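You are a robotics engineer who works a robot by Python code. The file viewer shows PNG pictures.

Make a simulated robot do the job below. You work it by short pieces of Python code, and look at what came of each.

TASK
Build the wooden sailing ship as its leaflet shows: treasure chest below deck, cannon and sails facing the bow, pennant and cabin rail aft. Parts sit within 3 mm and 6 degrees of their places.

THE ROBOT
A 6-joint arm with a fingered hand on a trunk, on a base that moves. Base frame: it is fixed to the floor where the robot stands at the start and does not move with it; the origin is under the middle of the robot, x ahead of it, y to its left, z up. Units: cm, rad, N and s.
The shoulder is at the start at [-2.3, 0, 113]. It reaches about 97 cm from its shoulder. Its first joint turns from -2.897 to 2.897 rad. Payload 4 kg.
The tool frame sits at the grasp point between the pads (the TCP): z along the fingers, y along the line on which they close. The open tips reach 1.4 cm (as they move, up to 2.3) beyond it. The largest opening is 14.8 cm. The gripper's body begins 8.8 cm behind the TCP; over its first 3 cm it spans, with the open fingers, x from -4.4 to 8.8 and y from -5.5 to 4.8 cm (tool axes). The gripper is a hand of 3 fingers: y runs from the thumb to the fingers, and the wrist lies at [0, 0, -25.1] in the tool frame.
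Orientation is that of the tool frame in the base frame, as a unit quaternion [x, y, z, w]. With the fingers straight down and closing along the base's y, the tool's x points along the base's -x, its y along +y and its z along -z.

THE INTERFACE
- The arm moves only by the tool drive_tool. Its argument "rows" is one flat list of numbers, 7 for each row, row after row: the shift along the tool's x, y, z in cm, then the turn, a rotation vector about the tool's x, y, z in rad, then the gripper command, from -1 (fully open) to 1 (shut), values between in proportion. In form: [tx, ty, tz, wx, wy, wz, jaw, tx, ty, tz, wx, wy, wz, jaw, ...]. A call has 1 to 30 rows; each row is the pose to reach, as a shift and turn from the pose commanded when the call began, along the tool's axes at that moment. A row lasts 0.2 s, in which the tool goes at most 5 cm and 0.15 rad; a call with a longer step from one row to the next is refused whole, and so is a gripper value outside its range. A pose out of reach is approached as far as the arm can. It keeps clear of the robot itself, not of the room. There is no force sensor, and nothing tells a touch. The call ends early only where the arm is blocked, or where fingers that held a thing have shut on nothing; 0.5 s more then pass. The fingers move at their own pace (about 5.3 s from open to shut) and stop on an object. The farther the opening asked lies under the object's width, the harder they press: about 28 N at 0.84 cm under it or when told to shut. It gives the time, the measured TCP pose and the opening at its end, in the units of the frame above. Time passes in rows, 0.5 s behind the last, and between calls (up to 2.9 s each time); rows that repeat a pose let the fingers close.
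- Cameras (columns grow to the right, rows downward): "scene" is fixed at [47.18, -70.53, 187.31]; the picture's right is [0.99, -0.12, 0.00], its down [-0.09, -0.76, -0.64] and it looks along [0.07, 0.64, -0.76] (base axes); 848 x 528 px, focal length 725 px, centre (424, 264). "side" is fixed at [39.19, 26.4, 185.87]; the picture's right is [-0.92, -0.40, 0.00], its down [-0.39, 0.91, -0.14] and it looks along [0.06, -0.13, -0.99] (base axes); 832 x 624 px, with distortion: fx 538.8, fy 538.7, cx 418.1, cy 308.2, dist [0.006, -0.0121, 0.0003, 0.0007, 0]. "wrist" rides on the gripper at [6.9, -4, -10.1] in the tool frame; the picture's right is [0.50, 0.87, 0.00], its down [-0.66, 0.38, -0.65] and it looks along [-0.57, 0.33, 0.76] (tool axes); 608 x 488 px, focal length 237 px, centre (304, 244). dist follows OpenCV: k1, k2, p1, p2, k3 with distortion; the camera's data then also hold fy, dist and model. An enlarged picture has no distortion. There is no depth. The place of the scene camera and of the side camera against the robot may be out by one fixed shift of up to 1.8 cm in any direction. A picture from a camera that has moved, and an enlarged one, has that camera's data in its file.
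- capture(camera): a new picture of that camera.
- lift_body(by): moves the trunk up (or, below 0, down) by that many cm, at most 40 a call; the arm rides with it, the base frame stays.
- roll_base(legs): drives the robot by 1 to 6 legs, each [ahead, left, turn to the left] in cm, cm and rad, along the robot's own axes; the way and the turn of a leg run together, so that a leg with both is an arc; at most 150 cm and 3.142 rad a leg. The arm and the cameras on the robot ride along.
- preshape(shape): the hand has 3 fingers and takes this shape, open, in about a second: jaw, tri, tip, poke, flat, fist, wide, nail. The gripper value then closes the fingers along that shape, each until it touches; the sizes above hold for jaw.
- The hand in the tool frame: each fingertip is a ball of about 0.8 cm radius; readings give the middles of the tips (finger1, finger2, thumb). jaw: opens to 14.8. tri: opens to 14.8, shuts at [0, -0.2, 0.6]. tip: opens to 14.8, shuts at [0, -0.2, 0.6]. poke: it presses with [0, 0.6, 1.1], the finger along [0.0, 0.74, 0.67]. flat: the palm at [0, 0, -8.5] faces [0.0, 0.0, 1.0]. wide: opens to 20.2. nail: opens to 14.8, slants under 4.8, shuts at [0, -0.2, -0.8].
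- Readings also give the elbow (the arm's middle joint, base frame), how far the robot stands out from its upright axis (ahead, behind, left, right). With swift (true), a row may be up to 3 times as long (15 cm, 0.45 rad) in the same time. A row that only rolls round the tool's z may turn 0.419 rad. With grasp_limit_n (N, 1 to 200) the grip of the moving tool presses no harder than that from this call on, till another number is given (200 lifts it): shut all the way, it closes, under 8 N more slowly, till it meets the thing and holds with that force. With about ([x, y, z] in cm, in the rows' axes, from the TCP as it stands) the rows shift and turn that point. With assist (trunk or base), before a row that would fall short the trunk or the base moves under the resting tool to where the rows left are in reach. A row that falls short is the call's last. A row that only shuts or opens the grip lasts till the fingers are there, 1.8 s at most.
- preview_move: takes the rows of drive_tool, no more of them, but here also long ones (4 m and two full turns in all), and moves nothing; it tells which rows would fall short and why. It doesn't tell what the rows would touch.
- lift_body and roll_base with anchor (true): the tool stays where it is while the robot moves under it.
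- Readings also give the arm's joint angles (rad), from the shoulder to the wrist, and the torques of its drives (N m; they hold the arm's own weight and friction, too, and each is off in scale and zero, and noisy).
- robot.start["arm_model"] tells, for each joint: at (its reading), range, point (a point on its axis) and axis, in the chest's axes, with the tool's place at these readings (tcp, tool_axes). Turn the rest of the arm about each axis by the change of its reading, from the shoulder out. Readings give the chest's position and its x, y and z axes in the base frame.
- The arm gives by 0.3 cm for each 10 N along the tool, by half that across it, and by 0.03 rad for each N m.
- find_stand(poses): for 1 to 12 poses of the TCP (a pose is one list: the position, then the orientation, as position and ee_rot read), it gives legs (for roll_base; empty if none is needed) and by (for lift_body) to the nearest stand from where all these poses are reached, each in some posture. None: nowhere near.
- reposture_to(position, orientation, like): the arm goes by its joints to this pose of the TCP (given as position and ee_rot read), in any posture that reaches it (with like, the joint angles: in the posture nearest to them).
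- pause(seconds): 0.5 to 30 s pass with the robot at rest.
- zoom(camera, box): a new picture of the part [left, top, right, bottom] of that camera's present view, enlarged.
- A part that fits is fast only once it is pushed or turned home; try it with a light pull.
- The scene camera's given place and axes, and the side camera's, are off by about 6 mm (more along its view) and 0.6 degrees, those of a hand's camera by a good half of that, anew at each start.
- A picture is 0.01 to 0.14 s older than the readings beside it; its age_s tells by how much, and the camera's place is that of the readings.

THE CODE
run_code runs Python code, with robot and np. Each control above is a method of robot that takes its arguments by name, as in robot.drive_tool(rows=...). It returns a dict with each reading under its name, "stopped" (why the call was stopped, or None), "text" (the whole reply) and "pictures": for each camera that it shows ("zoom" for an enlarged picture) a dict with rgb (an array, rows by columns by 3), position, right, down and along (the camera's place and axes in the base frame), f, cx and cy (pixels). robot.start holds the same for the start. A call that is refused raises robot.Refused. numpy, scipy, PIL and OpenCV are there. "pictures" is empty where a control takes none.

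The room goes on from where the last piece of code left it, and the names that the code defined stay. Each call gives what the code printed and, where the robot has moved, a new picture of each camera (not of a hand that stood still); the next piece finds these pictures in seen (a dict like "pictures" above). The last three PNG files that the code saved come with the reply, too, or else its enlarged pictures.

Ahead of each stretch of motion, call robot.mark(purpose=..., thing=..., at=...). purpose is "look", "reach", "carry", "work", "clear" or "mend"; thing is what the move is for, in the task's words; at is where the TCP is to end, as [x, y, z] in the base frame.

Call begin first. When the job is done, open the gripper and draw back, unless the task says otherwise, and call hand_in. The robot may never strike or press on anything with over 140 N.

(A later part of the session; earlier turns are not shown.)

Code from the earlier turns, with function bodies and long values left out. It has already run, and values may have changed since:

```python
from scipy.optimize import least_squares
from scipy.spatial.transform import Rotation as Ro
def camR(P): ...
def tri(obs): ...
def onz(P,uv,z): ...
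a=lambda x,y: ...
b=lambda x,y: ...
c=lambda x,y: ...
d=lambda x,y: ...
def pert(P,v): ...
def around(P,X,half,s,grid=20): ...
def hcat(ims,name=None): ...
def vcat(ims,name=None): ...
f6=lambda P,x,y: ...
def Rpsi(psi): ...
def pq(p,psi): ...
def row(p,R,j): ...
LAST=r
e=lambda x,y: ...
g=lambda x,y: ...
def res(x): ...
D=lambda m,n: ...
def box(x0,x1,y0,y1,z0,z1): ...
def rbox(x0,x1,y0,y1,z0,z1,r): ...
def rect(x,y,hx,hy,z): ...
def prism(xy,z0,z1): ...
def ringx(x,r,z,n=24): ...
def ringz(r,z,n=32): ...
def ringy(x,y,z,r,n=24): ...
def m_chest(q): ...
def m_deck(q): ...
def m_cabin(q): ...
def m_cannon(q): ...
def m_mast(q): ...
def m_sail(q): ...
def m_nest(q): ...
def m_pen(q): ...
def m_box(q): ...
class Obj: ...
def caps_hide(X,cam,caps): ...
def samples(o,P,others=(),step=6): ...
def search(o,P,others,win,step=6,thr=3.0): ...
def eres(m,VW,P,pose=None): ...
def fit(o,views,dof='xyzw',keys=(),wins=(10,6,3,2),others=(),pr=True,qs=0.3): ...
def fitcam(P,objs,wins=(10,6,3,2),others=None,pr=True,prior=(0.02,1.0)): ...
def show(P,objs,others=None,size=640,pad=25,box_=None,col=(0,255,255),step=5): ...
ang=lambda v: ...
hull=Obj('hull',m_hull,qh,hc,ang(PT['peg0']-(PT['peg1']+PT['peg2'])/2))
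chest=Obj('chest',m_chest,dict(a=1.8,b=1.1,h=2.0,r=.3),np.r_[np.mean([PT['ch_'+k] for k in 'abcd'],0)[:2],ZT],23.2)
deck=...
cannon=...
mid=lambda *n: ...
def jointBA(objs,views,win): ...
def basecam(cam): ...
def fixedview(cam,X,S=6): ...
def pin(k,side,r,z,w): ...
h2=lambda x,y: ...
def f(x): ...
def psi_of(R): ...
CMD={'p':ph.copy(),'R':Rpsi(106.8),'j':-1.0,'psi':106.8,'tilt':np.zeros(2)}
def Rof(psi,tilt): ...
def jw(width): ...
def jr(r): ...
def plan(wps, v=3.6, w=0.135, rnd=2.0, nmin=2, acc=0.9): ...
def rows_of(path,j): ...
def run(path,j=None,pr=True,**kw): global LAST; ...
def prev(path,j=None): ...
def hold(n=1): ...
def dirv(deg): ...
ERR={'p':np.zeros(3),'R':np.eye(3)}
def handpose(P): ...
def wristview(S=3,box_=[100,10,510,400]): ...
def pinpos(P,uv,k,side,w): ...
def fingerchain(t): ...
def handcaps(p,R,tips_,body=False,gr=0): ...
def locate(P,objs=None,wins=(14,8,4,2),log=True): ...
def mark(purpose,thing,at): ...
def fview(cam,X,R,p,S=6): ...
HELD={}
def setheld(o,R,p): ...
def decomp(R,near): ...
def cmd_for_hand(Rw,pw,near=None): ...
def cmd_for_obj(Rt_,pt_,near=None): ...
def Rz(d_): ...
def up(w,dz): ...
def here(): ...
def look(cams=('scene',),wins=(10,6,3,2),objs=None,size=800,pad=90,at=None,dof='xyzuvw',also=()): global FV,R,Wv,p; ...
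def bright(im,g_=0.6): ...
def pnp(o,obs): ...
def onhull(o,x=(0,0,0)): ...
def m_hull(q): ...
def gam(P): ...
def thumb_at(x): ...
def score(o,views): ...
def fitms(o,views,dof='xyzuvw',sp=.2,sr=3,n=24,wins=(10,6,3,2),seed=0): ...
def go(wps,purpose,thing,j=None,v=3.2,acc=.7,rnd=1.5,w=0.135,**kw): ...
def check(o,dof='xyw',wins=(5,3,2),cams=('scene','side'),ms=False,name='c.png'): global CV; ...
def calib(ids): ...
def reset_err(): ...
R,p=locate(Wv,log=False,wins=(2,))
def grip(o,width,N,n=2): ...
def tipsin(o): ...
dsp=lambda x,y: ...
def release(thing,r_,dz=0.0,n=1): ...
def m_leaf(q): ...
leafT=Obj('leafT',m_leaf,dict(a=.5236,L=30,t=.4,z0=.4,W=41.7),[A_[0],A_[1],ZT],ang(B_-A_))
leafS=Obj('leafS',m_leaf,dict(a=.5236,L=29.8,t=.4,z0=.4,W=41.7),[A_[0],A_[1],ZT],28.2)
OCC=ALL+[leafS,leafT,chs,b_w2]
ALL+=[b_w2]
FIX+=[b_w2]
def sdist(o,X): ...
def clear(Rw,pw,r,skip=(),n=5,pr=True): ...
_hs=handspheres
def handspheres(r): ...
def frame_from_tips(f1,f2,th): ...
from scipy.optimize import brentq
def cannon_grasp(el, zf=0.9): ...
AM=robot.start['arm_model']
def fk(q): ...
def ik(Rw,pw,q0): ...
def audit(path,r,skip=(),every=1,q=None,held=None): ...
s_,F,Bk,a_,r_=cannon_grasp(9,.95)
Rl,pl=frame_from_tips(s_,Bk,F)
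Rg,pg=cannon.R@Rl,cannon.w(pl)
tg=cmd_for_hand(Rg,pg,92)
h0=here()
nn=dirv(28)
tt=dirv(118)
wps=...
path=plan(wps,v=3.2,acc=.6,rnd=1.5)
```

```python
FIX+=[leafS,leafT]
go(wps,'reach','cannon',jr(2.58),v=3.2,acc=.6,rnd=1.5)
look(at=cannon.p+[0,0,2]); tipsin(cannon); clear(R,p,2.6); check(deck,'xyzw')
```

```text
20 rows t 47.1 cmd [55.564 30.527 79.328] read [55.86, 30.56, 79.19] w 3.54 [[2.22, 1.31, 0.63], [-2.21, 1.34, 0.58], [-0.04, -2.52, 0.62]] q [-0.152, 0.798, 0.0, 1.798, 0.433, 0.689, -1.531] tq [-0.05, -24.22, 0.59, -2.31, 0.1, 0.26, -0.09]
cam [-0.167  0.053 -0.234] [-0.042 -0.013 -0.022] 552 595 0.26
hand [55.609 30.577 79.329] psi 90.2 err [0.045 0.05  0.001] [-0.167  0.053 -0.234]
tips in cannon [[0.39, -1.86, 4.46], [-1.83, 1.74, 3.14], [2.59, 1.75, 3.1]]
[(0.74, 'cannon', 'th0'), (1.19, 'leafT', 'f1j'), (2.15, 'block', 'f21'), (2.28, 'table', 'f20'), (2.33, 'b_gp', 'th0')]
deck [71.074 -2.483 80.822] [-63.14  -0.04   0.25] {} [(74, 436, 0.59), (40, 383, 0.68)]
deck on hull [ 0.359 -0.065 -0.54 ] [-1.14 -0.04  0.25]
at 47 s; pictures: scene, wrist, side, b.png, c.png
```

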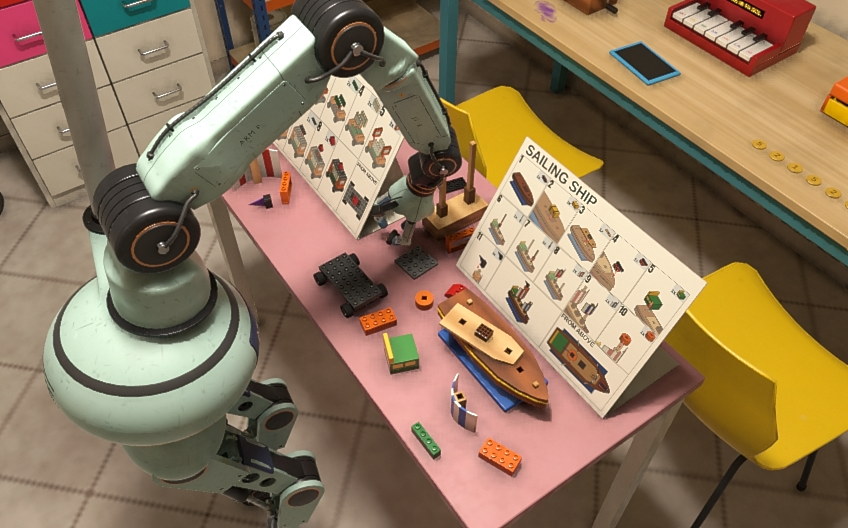

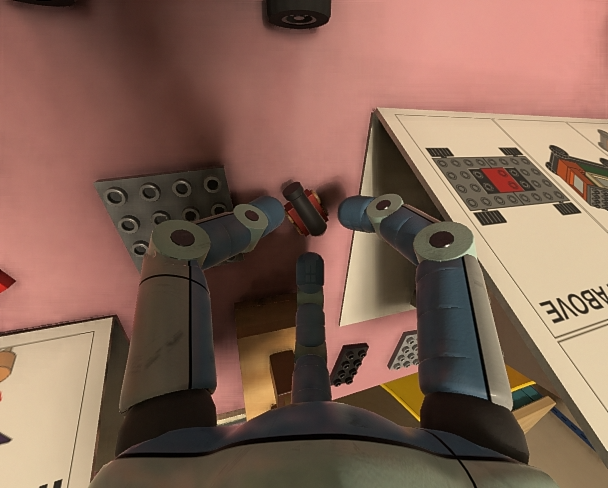

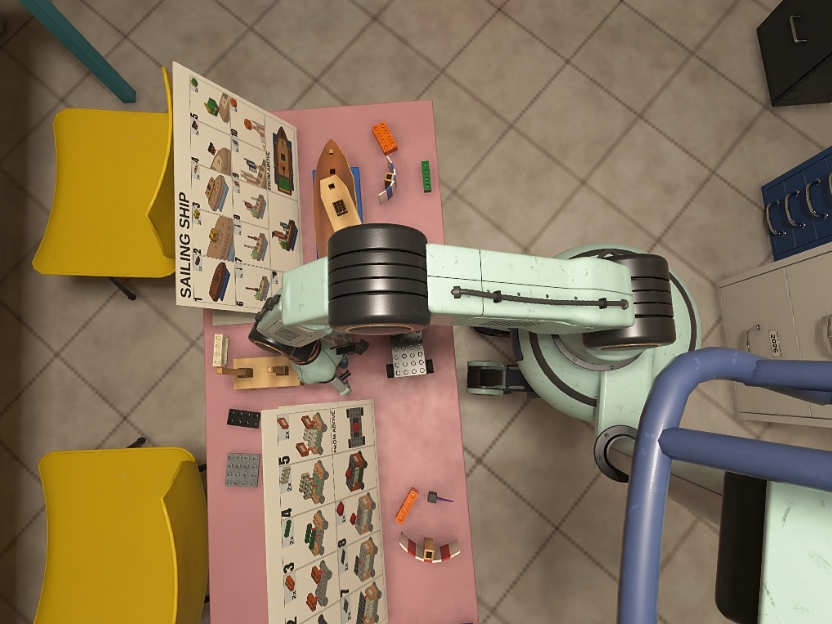

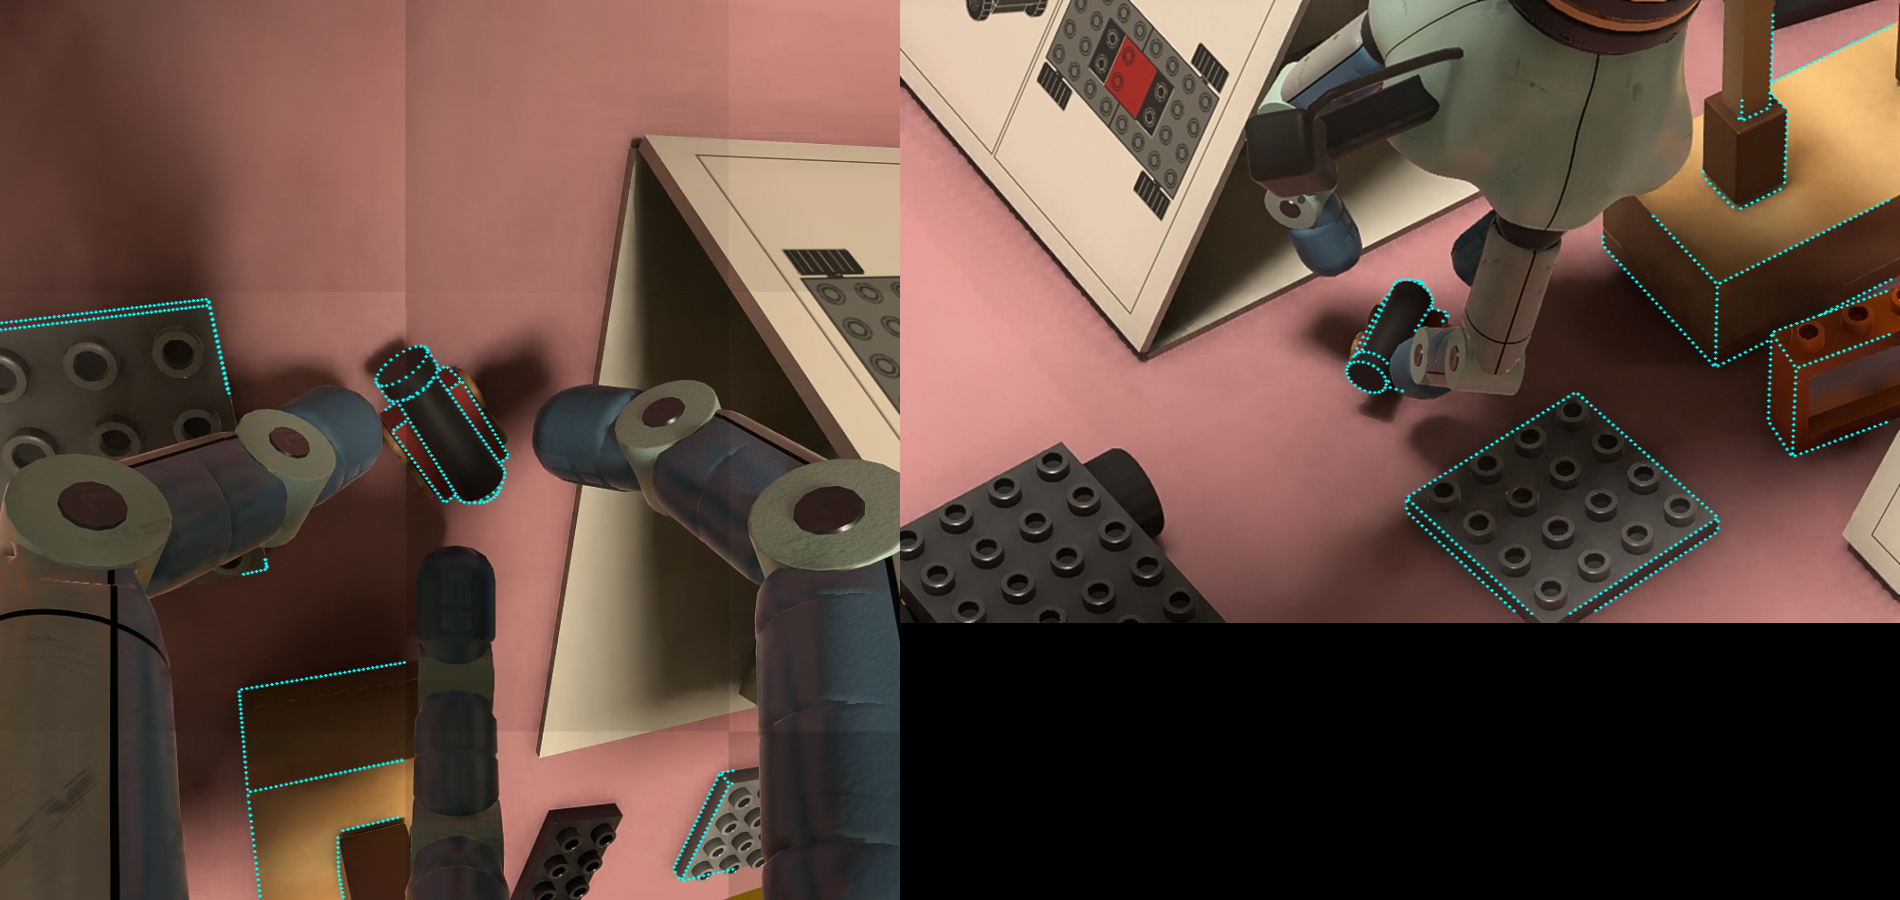

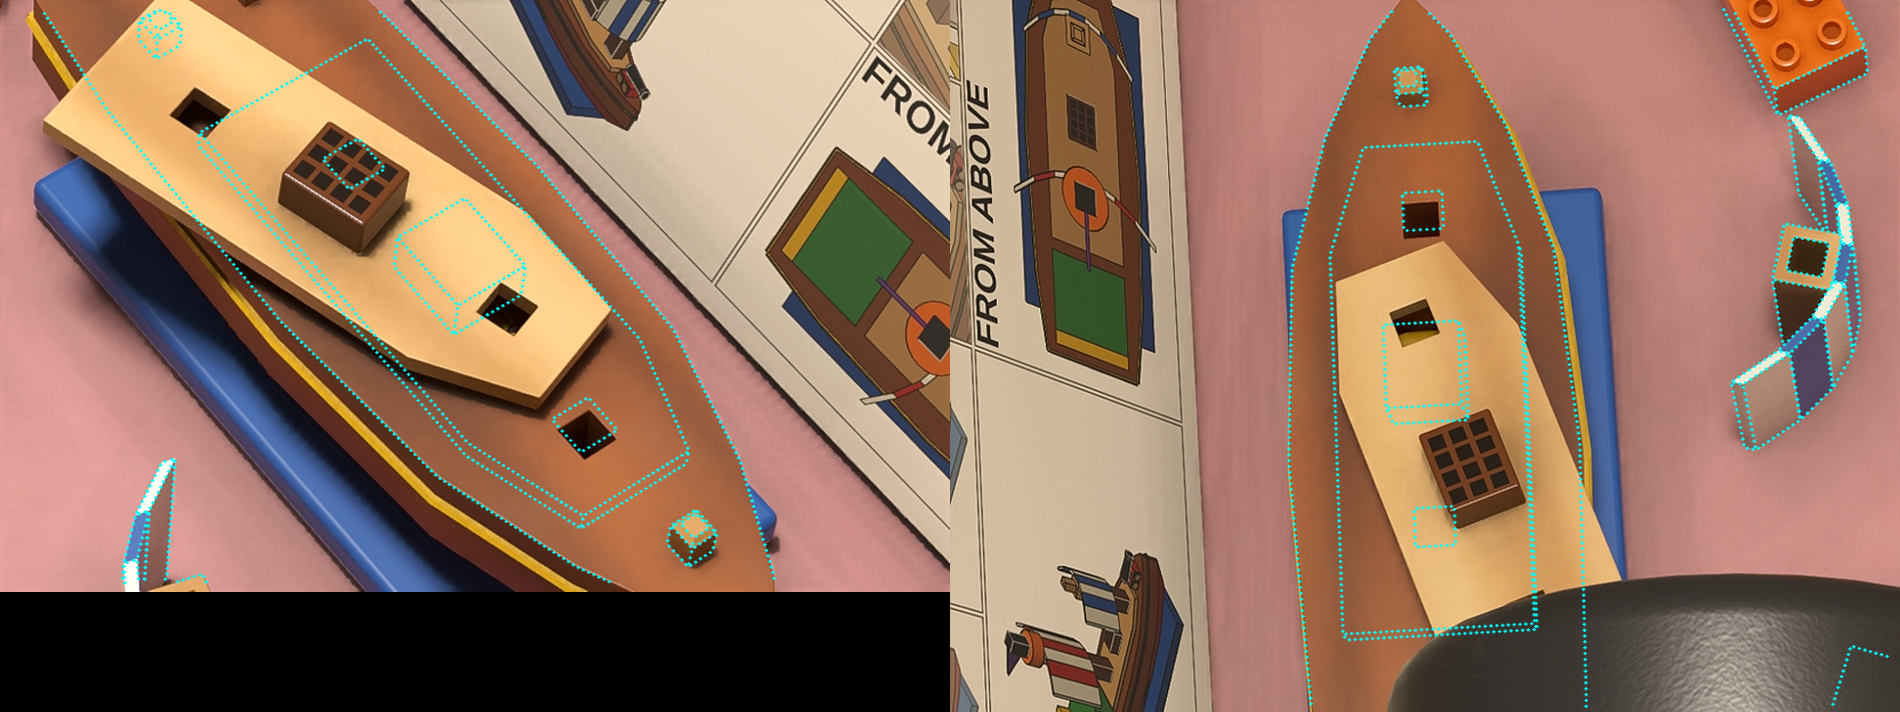

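```python
sc=lambda x,y:(x*848/950,y*848/950); sd=lambda x,y:((x-950)*832/950,y*832/950)
q=deck.q; t=q['t']
pnp(deck,[(CV[0],[q['x2'],q['w2'],t],sc(609,314)),(CV[0],[q['x2'],-q['w2'],t],sc(541,396)),(CV[0],[q['x0'],-q['w'],t],sc(44,120)),(CV[0],[q['d'],0,t],sc(507,309)),(CV[0],[-q['d'],0,t],sc(200,112)),
 (CV[1],[q['x2'],q['w2'],t],sd(1336,282)),(CV[1],[q['x2'],-q['w2'],t],sd(1444,241)),(CV[1],[q['d'],0,t],sd(1414,323))])
fit(deck,CV,'xyzuvw',wins=(5,3,2),others=OCC); onhull(deck)
hp=hull.p.copy(); fit(hull,CV,'xyw',wins=(3,2),others=OCC); print(hull.p-hp)
hcat([show(P,ALL,OCC,950,box_=[0,0,848,624]) for P in CV],'c.png')
Rg=deck.R@Rpsi(90); pg=deck.w([deck.q['xk'],0.35,2.70])
tg=cmd_for_hand(Rg,pg,45); print(tg); h0=here()
wps=[(h0[0]-2.5*nn-3*tt+[0,0,4.5],h0[1],h0[2]),(tg[0]+[-3.5,7,4.5],tg[1]+8,tg[2]*.8+h0[2]*.2),(tg[0]-Rg[:,2]*2.4,tg[1],tg[2])]
path=plan(wps,v=3.2,acc=.6,rnd=1.5); audit(path,3.0);
```

```text
[ 1.  -2.3 -1.9  1.  -0.2 -1.5  0.1  1.4  0.2  1.7  0.1  1.  -0.9 -1.  -0.1 -0.3]
deck [68.413 -0.028 81.497] [-44.25   2.77   0.02] {} [(422, 428, 0.19), (226, 279, 0.25)]
deck on hull [-3.058 -1.262  0.135] [17.75  2.77  0.02]
hull [70.964 -2.134 81.362] [-62.01   0.     0.  ] {} [(253, 253, 0.1), (223, 229, 0.16)]
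[0.001 0.001 0.   ]
(array([68.42 ,  0.358, 84.213]), np.float64(45.98877264164251), array([0.037, 0.034]))
0 [55.5 30.3 79.5 92.1] [-0.15  0.79  1.8   0.43  0.69 -1.54] [(1.02, 'cannon', 'th0'), (1.08, 'leafT', 'f1j')] 
1 [55.4 29.8 80.2 92.1] [-0.14  0.77  1.82  0.43  0.7  -1.54] [(1.46, 'leafT', 'f1j'), (1.52, 'cannon', 'f20')] 
2 [55.2 28.8 81.3 92.1] [-0.12  0.73  1.85  0.42  0.71 -1.55] [(2.35, 'leafT', 'f1j'), (2.58, 'cannon', 'th0')] 
3 [55.  27.5 82.8 91.8] [-0.1   0.69  1.89  0.41  0.72 -1.56] [(3.92, 'leafT', 'f1j'), (4.03, 'cannon', 'th0')] 
4 [55.5 25.5 84.1 89.5] [-0.06  0.65  1.91  0.38  0.72 -1.53] [(5.1, 'fmast', 'f21'), (5.83, 'cannon', 'th0')] 
5 [56.8 22.8 84.8 84.4] [-0.01  0.62  1.92  0.34  0.72 -1.45] [(5.36, 'fmast', 'f2j'), (6.1, 'nest', 'th0')] 
6 [58.2 20.1 85.5 79.1] [ 0.04  0.6   1.93  0.3   0.71 -1.38] [(6.01, 'hull', 'th1'), (6.58, 'nest', 'f20')] 
7 [59.6 17.4 86.2 73.8] [ 0.09  0.58  1.93  0.26  0.7  -1.3 ] [(4.75, 'hull', 'th0'), (6.16, 'deck', 'thj')] 
8 [61.1 14.7 86.9 68.5] [ 0.14  0.57  1.92  0.23  0.7  -1.23] [(3.68, 'hull', 'f20'), (4.88, 'deck', 'f20')] 
9 [62.5 12.  87.5 63.1] [ 0.19  0.56  1.91  0.2   0.7  -1.16] [(3.12, 'deck', 'f20'), (4.35, 'hull', 'f20')] 
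10 [63.9  9.3 88.2 57.8] [ 0.24  0.55  1.9   0.17  0.69 -1.1 ] [(3.39, 'deck', 'f20'), (4.06, 'hull', 'f20')] 
11 [65.3  6.6 88.4 53.3] [ 0.29  0.55  1.87  0.16  0.68 -1.05] [(3.77, 'deck', 'f20'), (4.29, 'hull', 'f20')] 
12 [66.5  4.3 87.8 50.6] [ 0.33  0.58  1.85  0.15  0.67 -1.04] [(2.99, 'deck', 'f20'), (4.22, 'hull', 'f10')] 
13 [67.4  2.6 87.3 48.6] [ 0.36  0.6   1.82  0.14  0.66 -1.03] [(2.03, 'deck', 'th0'), (3.66, 'hull', 'f10')] 
14 [68.   1.3 86.9 47.1] [ 0.39  0.62  1.8   0.14  0.65 -1.03] [(1.69, 'deck', 'f20'), (3.99, 'hull', 'f20')] 
15 [68.4  0.5 86.7 46.3] [ 0.4   0.63  1.79  0.14  0.65 -1.02] [(1.63, 'deck', 'f20'), (3.78, 'hull', 'f20')] 
16 [68.5  0.3 86.6 46. ] [ 0.4   0.63  1.79  0.14  0.65 -1.02] [(1.68, 'deck', 'f20'), (3.72, 'hull', 'f20')]
at 47 s; pictures: c.png
```

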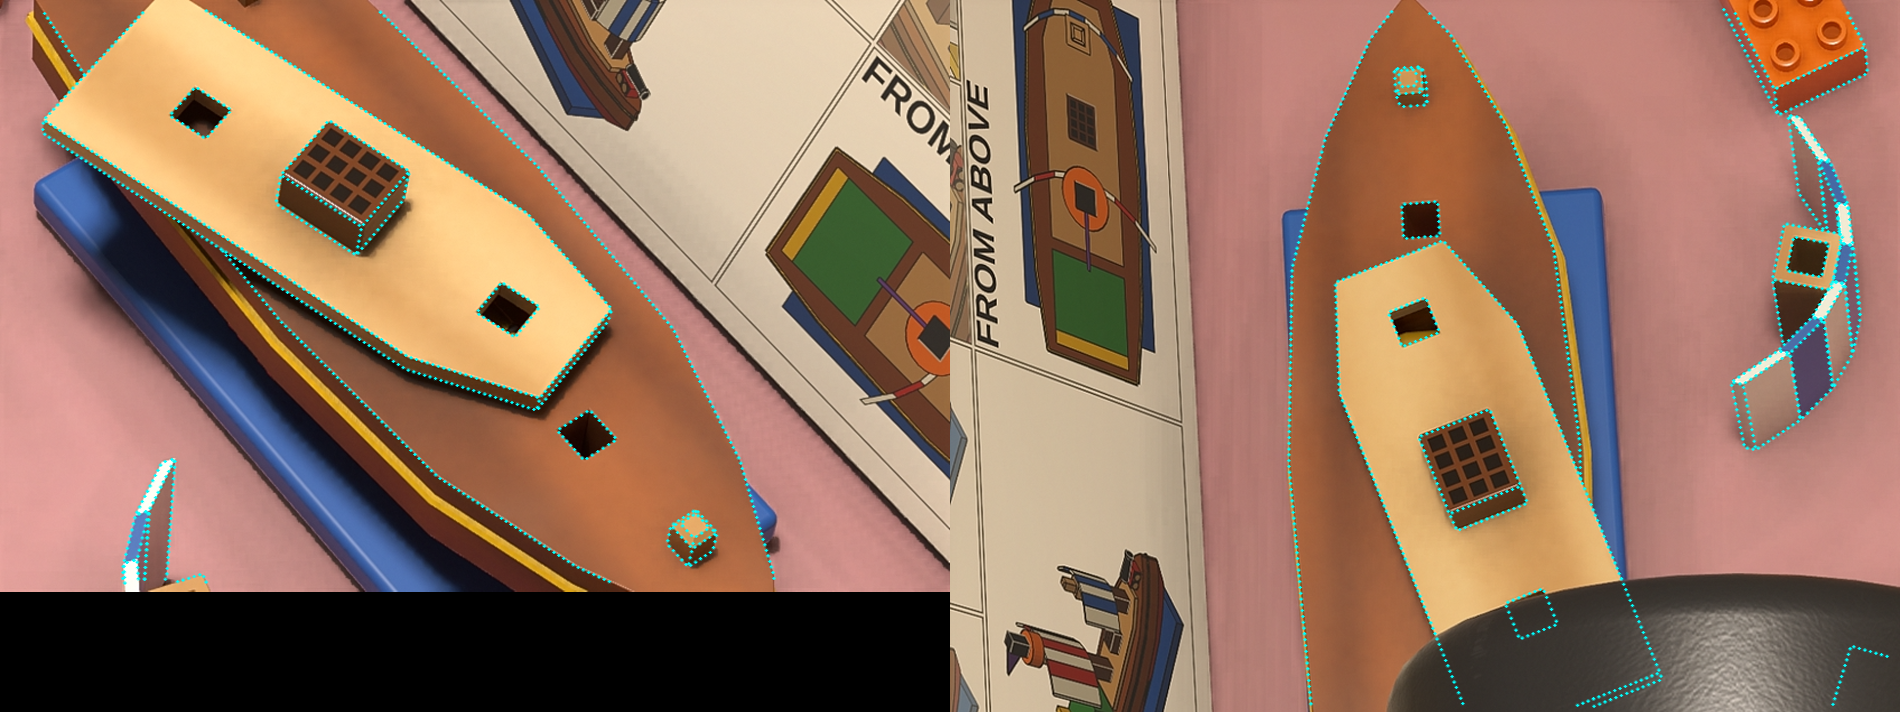

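```python
go(wps,'mend','deck',jr(3.0),v=3.2,acc=.6,rnd=1.5)
look(at=deck.p)
tg=cmd_for_hand(Rg,pg,45)
go([tg],'mend','deck',v=1,acc=.35)
look(at=deck.p); tipsin(deck)
```

```text
17 rows t 50.8 cmd [68.503  0.277 86.61 ] read [68.64, 0.26, 86.45] w 4.36 [[2.56, 1.48, 0.62], [-2.59, 1.5, 0.58], [0.03, -2.96, 0.63]] q [0.405, 0.632, 0.0, 1.791, 0.147, 0.644, -1.033] tq [0.68, -23.06, 0.41, -3.14, -0.1, -0.05, -0.05]
cam [0.447 0.031 0.249] [-0.031 -0.141  0.027] 1372 1399 0.26
hand [68.517  0.302 86.623] psi 46.0 err [0.014 0.025 0.013] [0.279 0.085 0.016]
6 rows t 52.2 cmd [68.451  0.383 84.201] read [68.69, 0.61, 84.05] w 4.36 [[2.56, 1.48, 0.62], [-2.59, 1.5, 0.58], [0.03, -2.96, 0.63]] q [0.394, 0.681, 0.0, 1.787, 0.138, 0.599, -1.011] tq [0.98, -23.39, 0.35, -2.86, -0.02, 0.07, -0.06]
cam [-0.107  0.113 -0.196] [0.075 0.148 0.031] 1270 1310 0.27
hand [68.515  0.51  84.232] psi 45.55 err [0.064 0.126 0.031] [ 0.172  0.197 -0.181]
tips in deck [[-2.99, 1.94, 2.09], [2.16, 1.95, 2.13], [-0.47, -2.5, 2.09]]
at 52 s; pictures: scene, wrist, side, b.png
```

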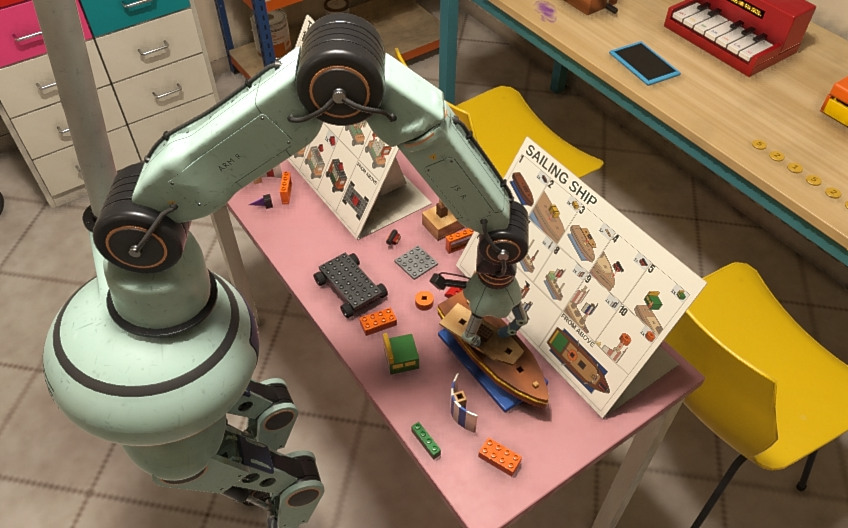

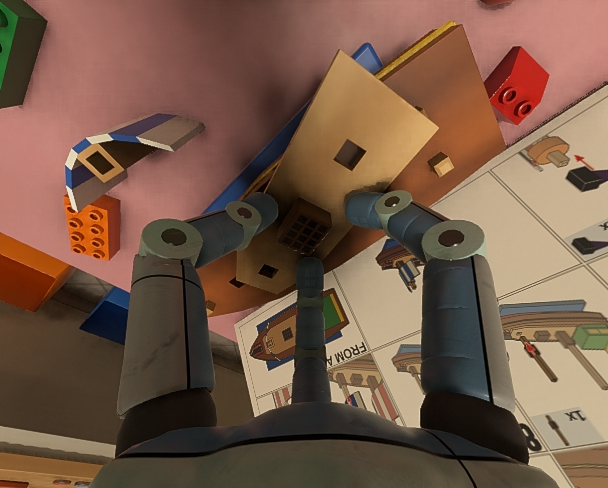

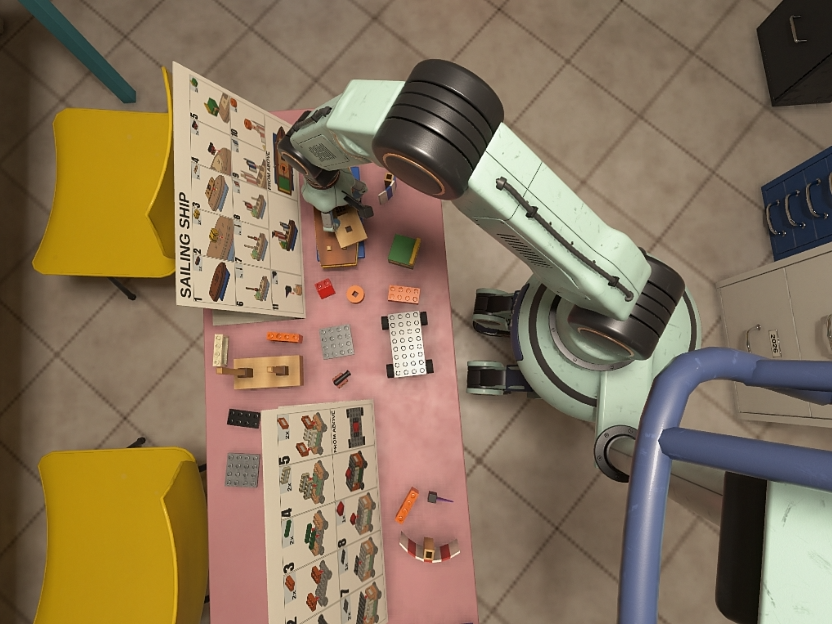

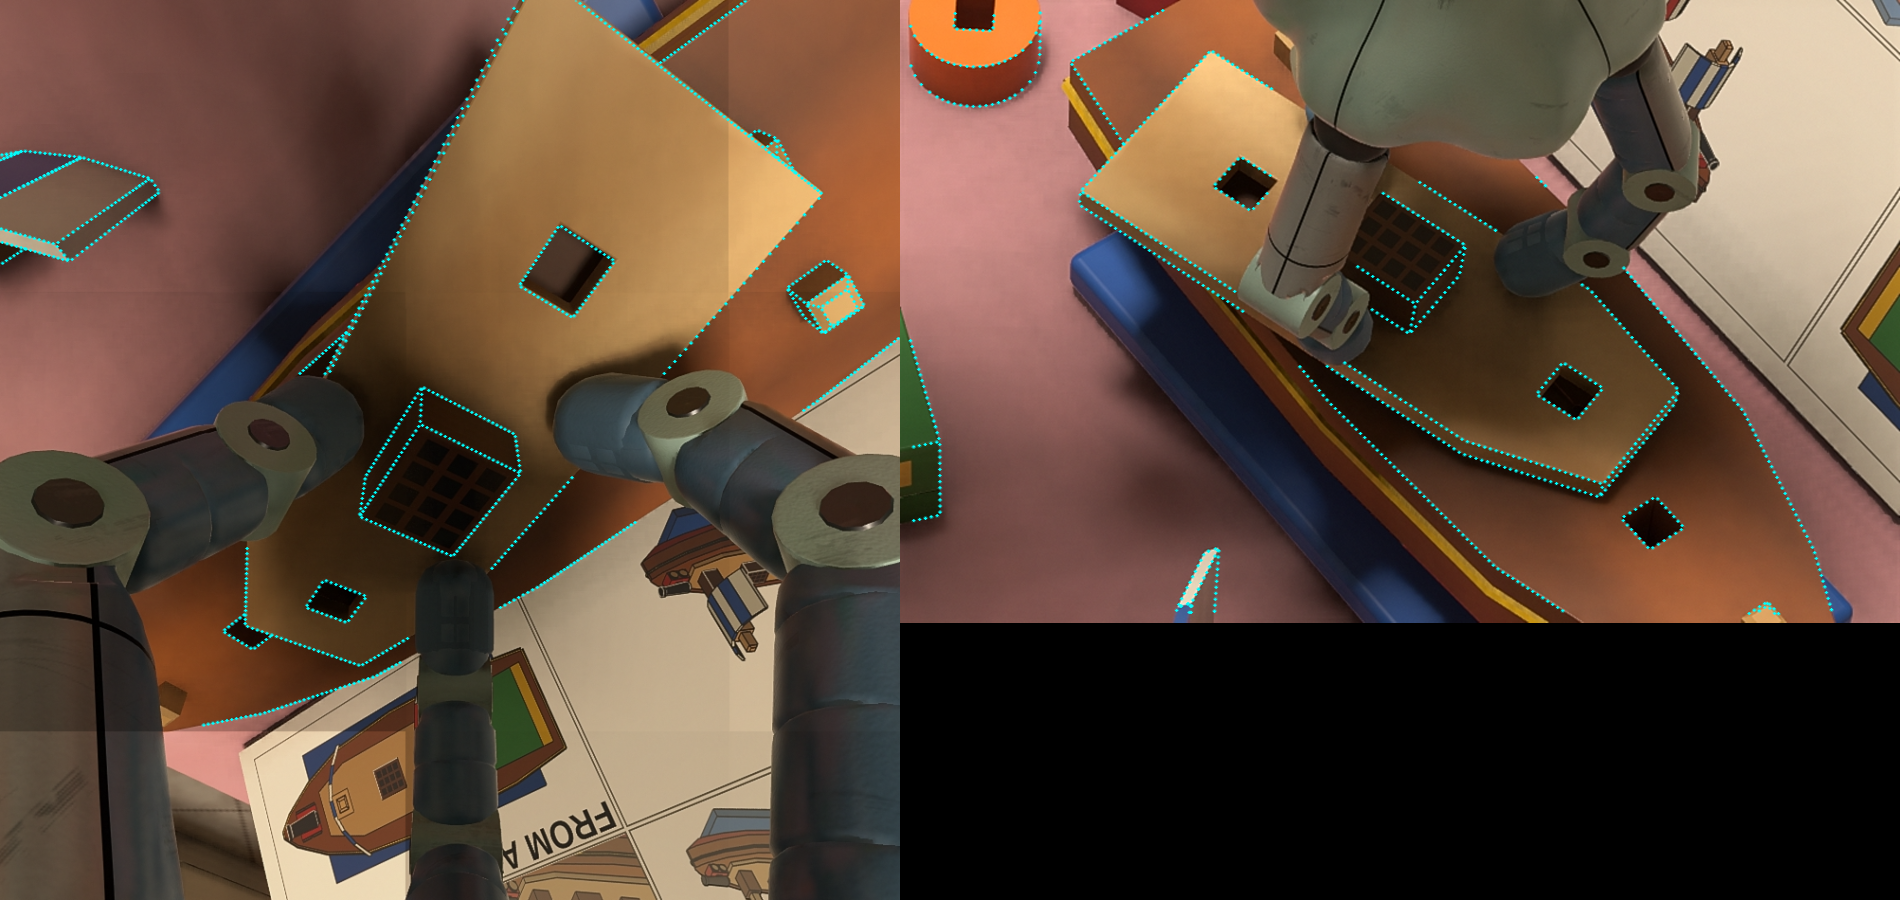

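```python
hcat([bright(show(P,[chest],[hull],600,40)) for P in CV],'a.png')
mark('mend','deck',CMD['p']); grip(deck,2.0,9)
HELD['p']=np.array([-0.37,-0.33,2.63])
tg=cmd_for_obj(hull.R,hull.w([0.35,0,0.45])); h0=here()
go([up(h0,1.2),up(tg,.8),tg],'mend','deck',v=1.2,acc=.3,rnd=.5,w=.1)
look()
```

```text
in hand [-0.436 -0.449  2.717] [-89.8   -0.01   0.15]
2 rows t 53.6 cmd [68.451  0.383 84.201] read [68.69, 0.6, 84.06] w 2.94 [[1.81, 1.03, 0.5], [-1.77, 0.99, 0.55], [0.05, -2.02, 0.48]] q [0.394, 0.681, 0.0, 1.787, 0.138, 0.599, -1.011] tq [0.95, -23.49, 0.64, -3.01, -0.01, 0.06, -0.09]
10 rows t 55.9 cmd [71.19  -2.085 84.41 ] read [71.28, -2.04, 84.24] w 2.94 [[1.81, 1.03, 0.5], [-1.77, 0.99, 0.55], [0.06, -2.06, 0.45]] q [0.422, 0.71, 0.0, 1.71, 0.087, 0.606, -0.689] tq [1.1, -24.05, 0.31, -3.09, 0.03, -0.04, -0.09]
cam [-0.082 -0.007  0.222] [-0.121 -0.041 -0.02 ] 933 939 0.2
hand [71.15  -1.985 84.428] psi 28.01 err [-0.04   0.1    0.018] [0.09  0.19  0.041]
deck [71.038 -2.523 81.716] [-61.95  -0.92   1.39] {} [(360, 401, 0.33), (276, 290, 0.4)]
in hand [-0.419 -0.343  2.713] [-89.97  -0.85   1.57]
on hull [ 0.379 -0.118  0.354] [ 0.05 -0.92  1.39]
at 56 s; pictures: scene, wrist, side, a.png, b.png
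```

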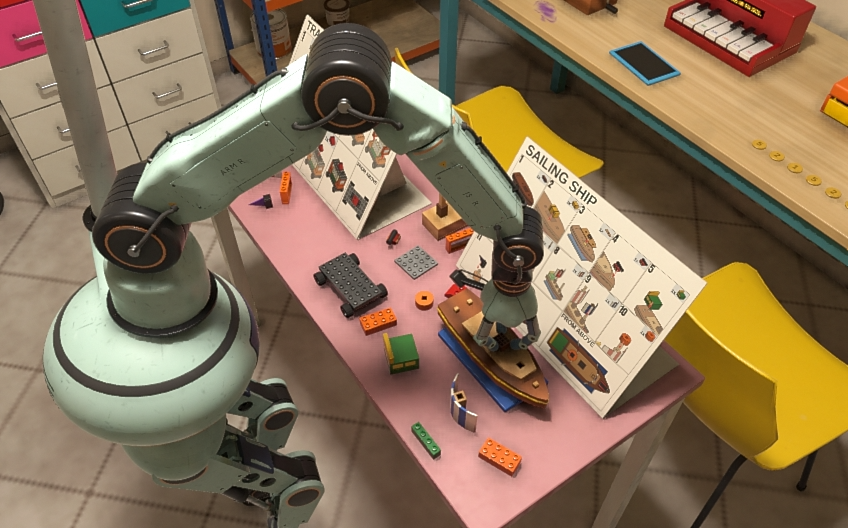

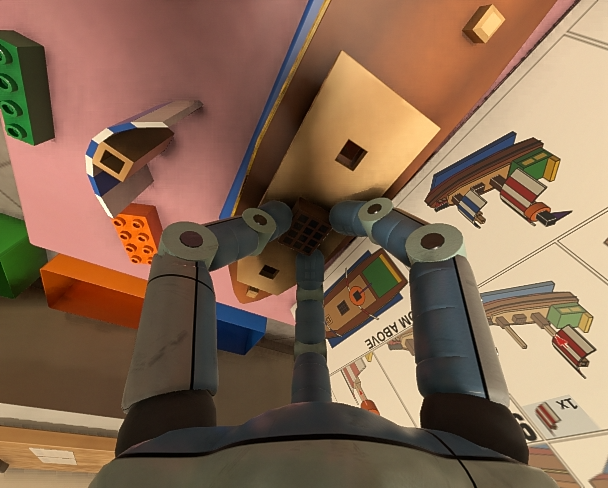

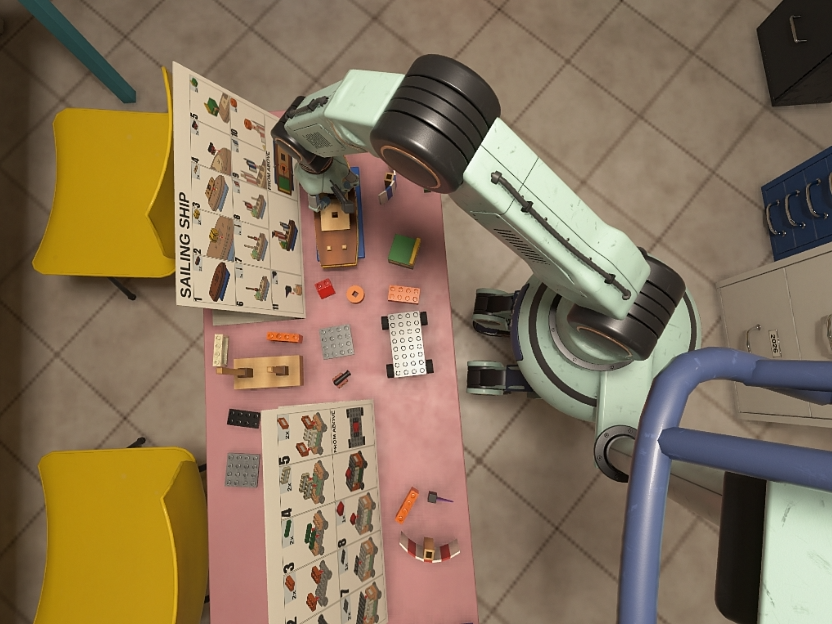

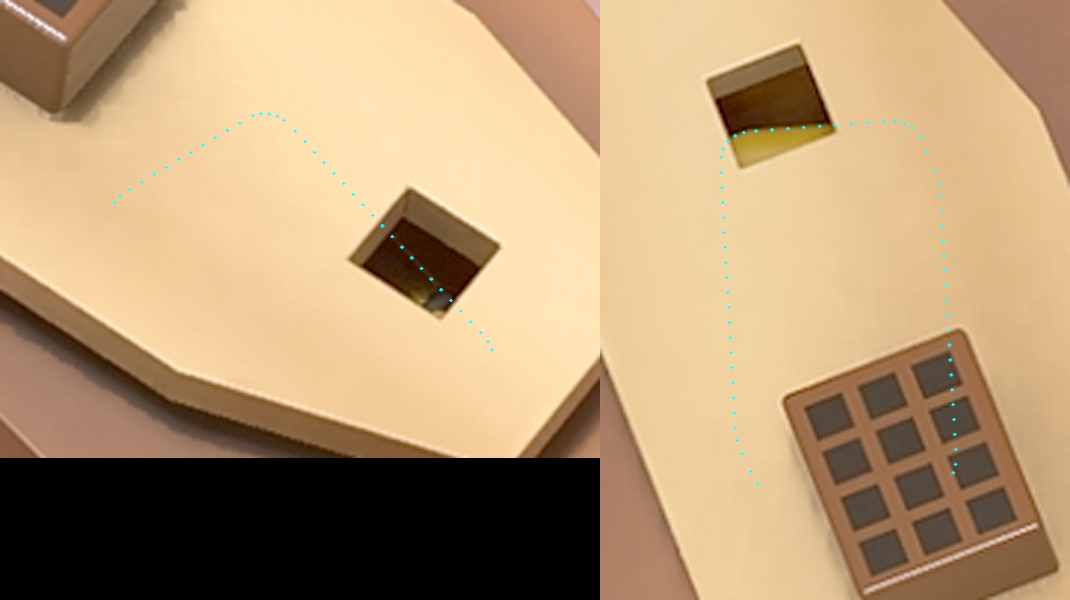

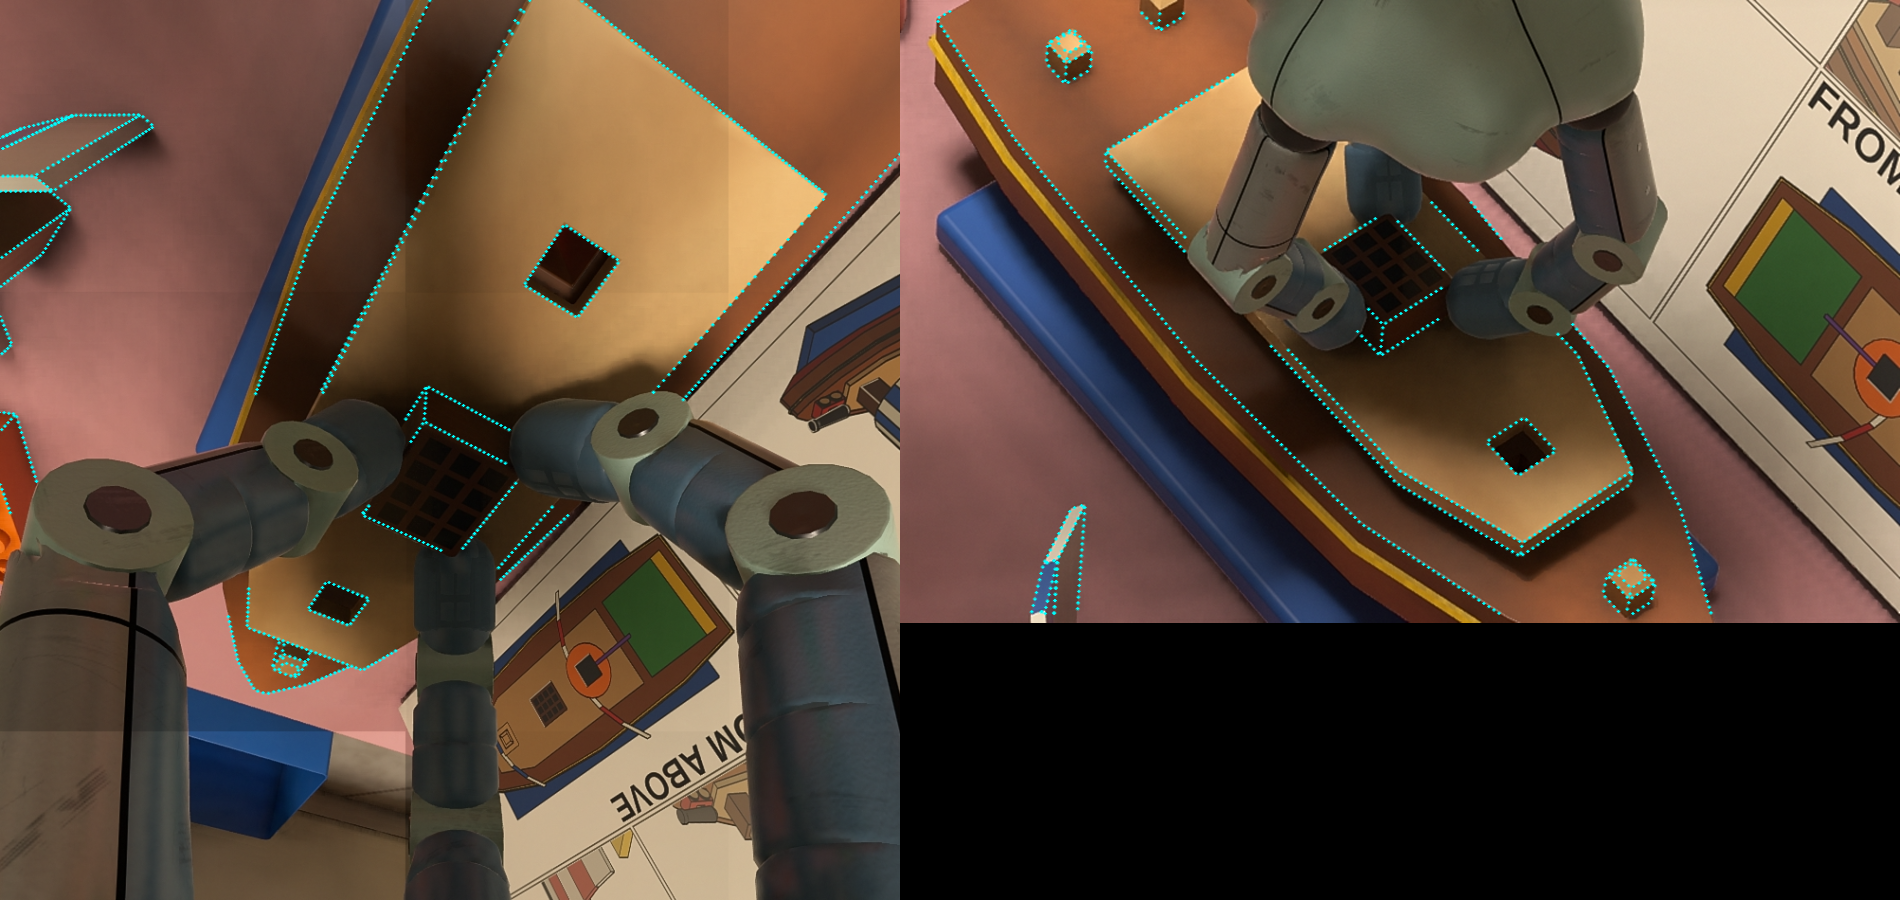

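```python
tg=cmd_for_obj(hull.R,hull.w([0.35,-0.02,-0.58]))
go([up(tg,.72),tg],'mend','deck',v=.4,acc=.2,rnd=.1,w=.03)
look(); onhull(deck,[4.85,0,.58]); onhull(deck,[-4.85,0,.58])
```

```text
5 rows t 57.1 cmd [71.342 -2.021 83.473] read [71.49, -1.81, 83.39] w 2.93 [[1.81, 1.03, 0.5], [-1.77, 0.99, 0.55], [0.06, -2.06, 0.45]] q [0.419, 0.744, 0.0, 1.672, 0.082, 0.639, -0.681] tq [1.2, -24.71, 0.44, -3.25, 0.03, -0.16, -0.12]
cam [ 0.02  -0.079  0.038] [ 0.033  0.056 -0.005] 905 908 0.17
hand [71.352 -1.857 83.494] psi 28.0 err [0.01  0.164 0.021] [0.109 0.111 0.08 ]
deck [71.14  -2.396 80.798] [-61.96  -0.04   0.18] {} [(352, 403, 0.27), (277, 296, 0.28)]
in hand [-0.415 -0.37   2.7  ] [-89.96  -0.87   1.67]
on hull [ 0.314  0.032 -0.564] [ 0.05 -0.04  0.18]
deck on hull [5.164 0.034 0.02 ] [ 0.05 -0.04  0.18]
deck on hull [-4.536  0.026  0.013] [ 0.05 -0.04  0.18]
at 57 s; pictures: scene, wrist, side, b.png
```

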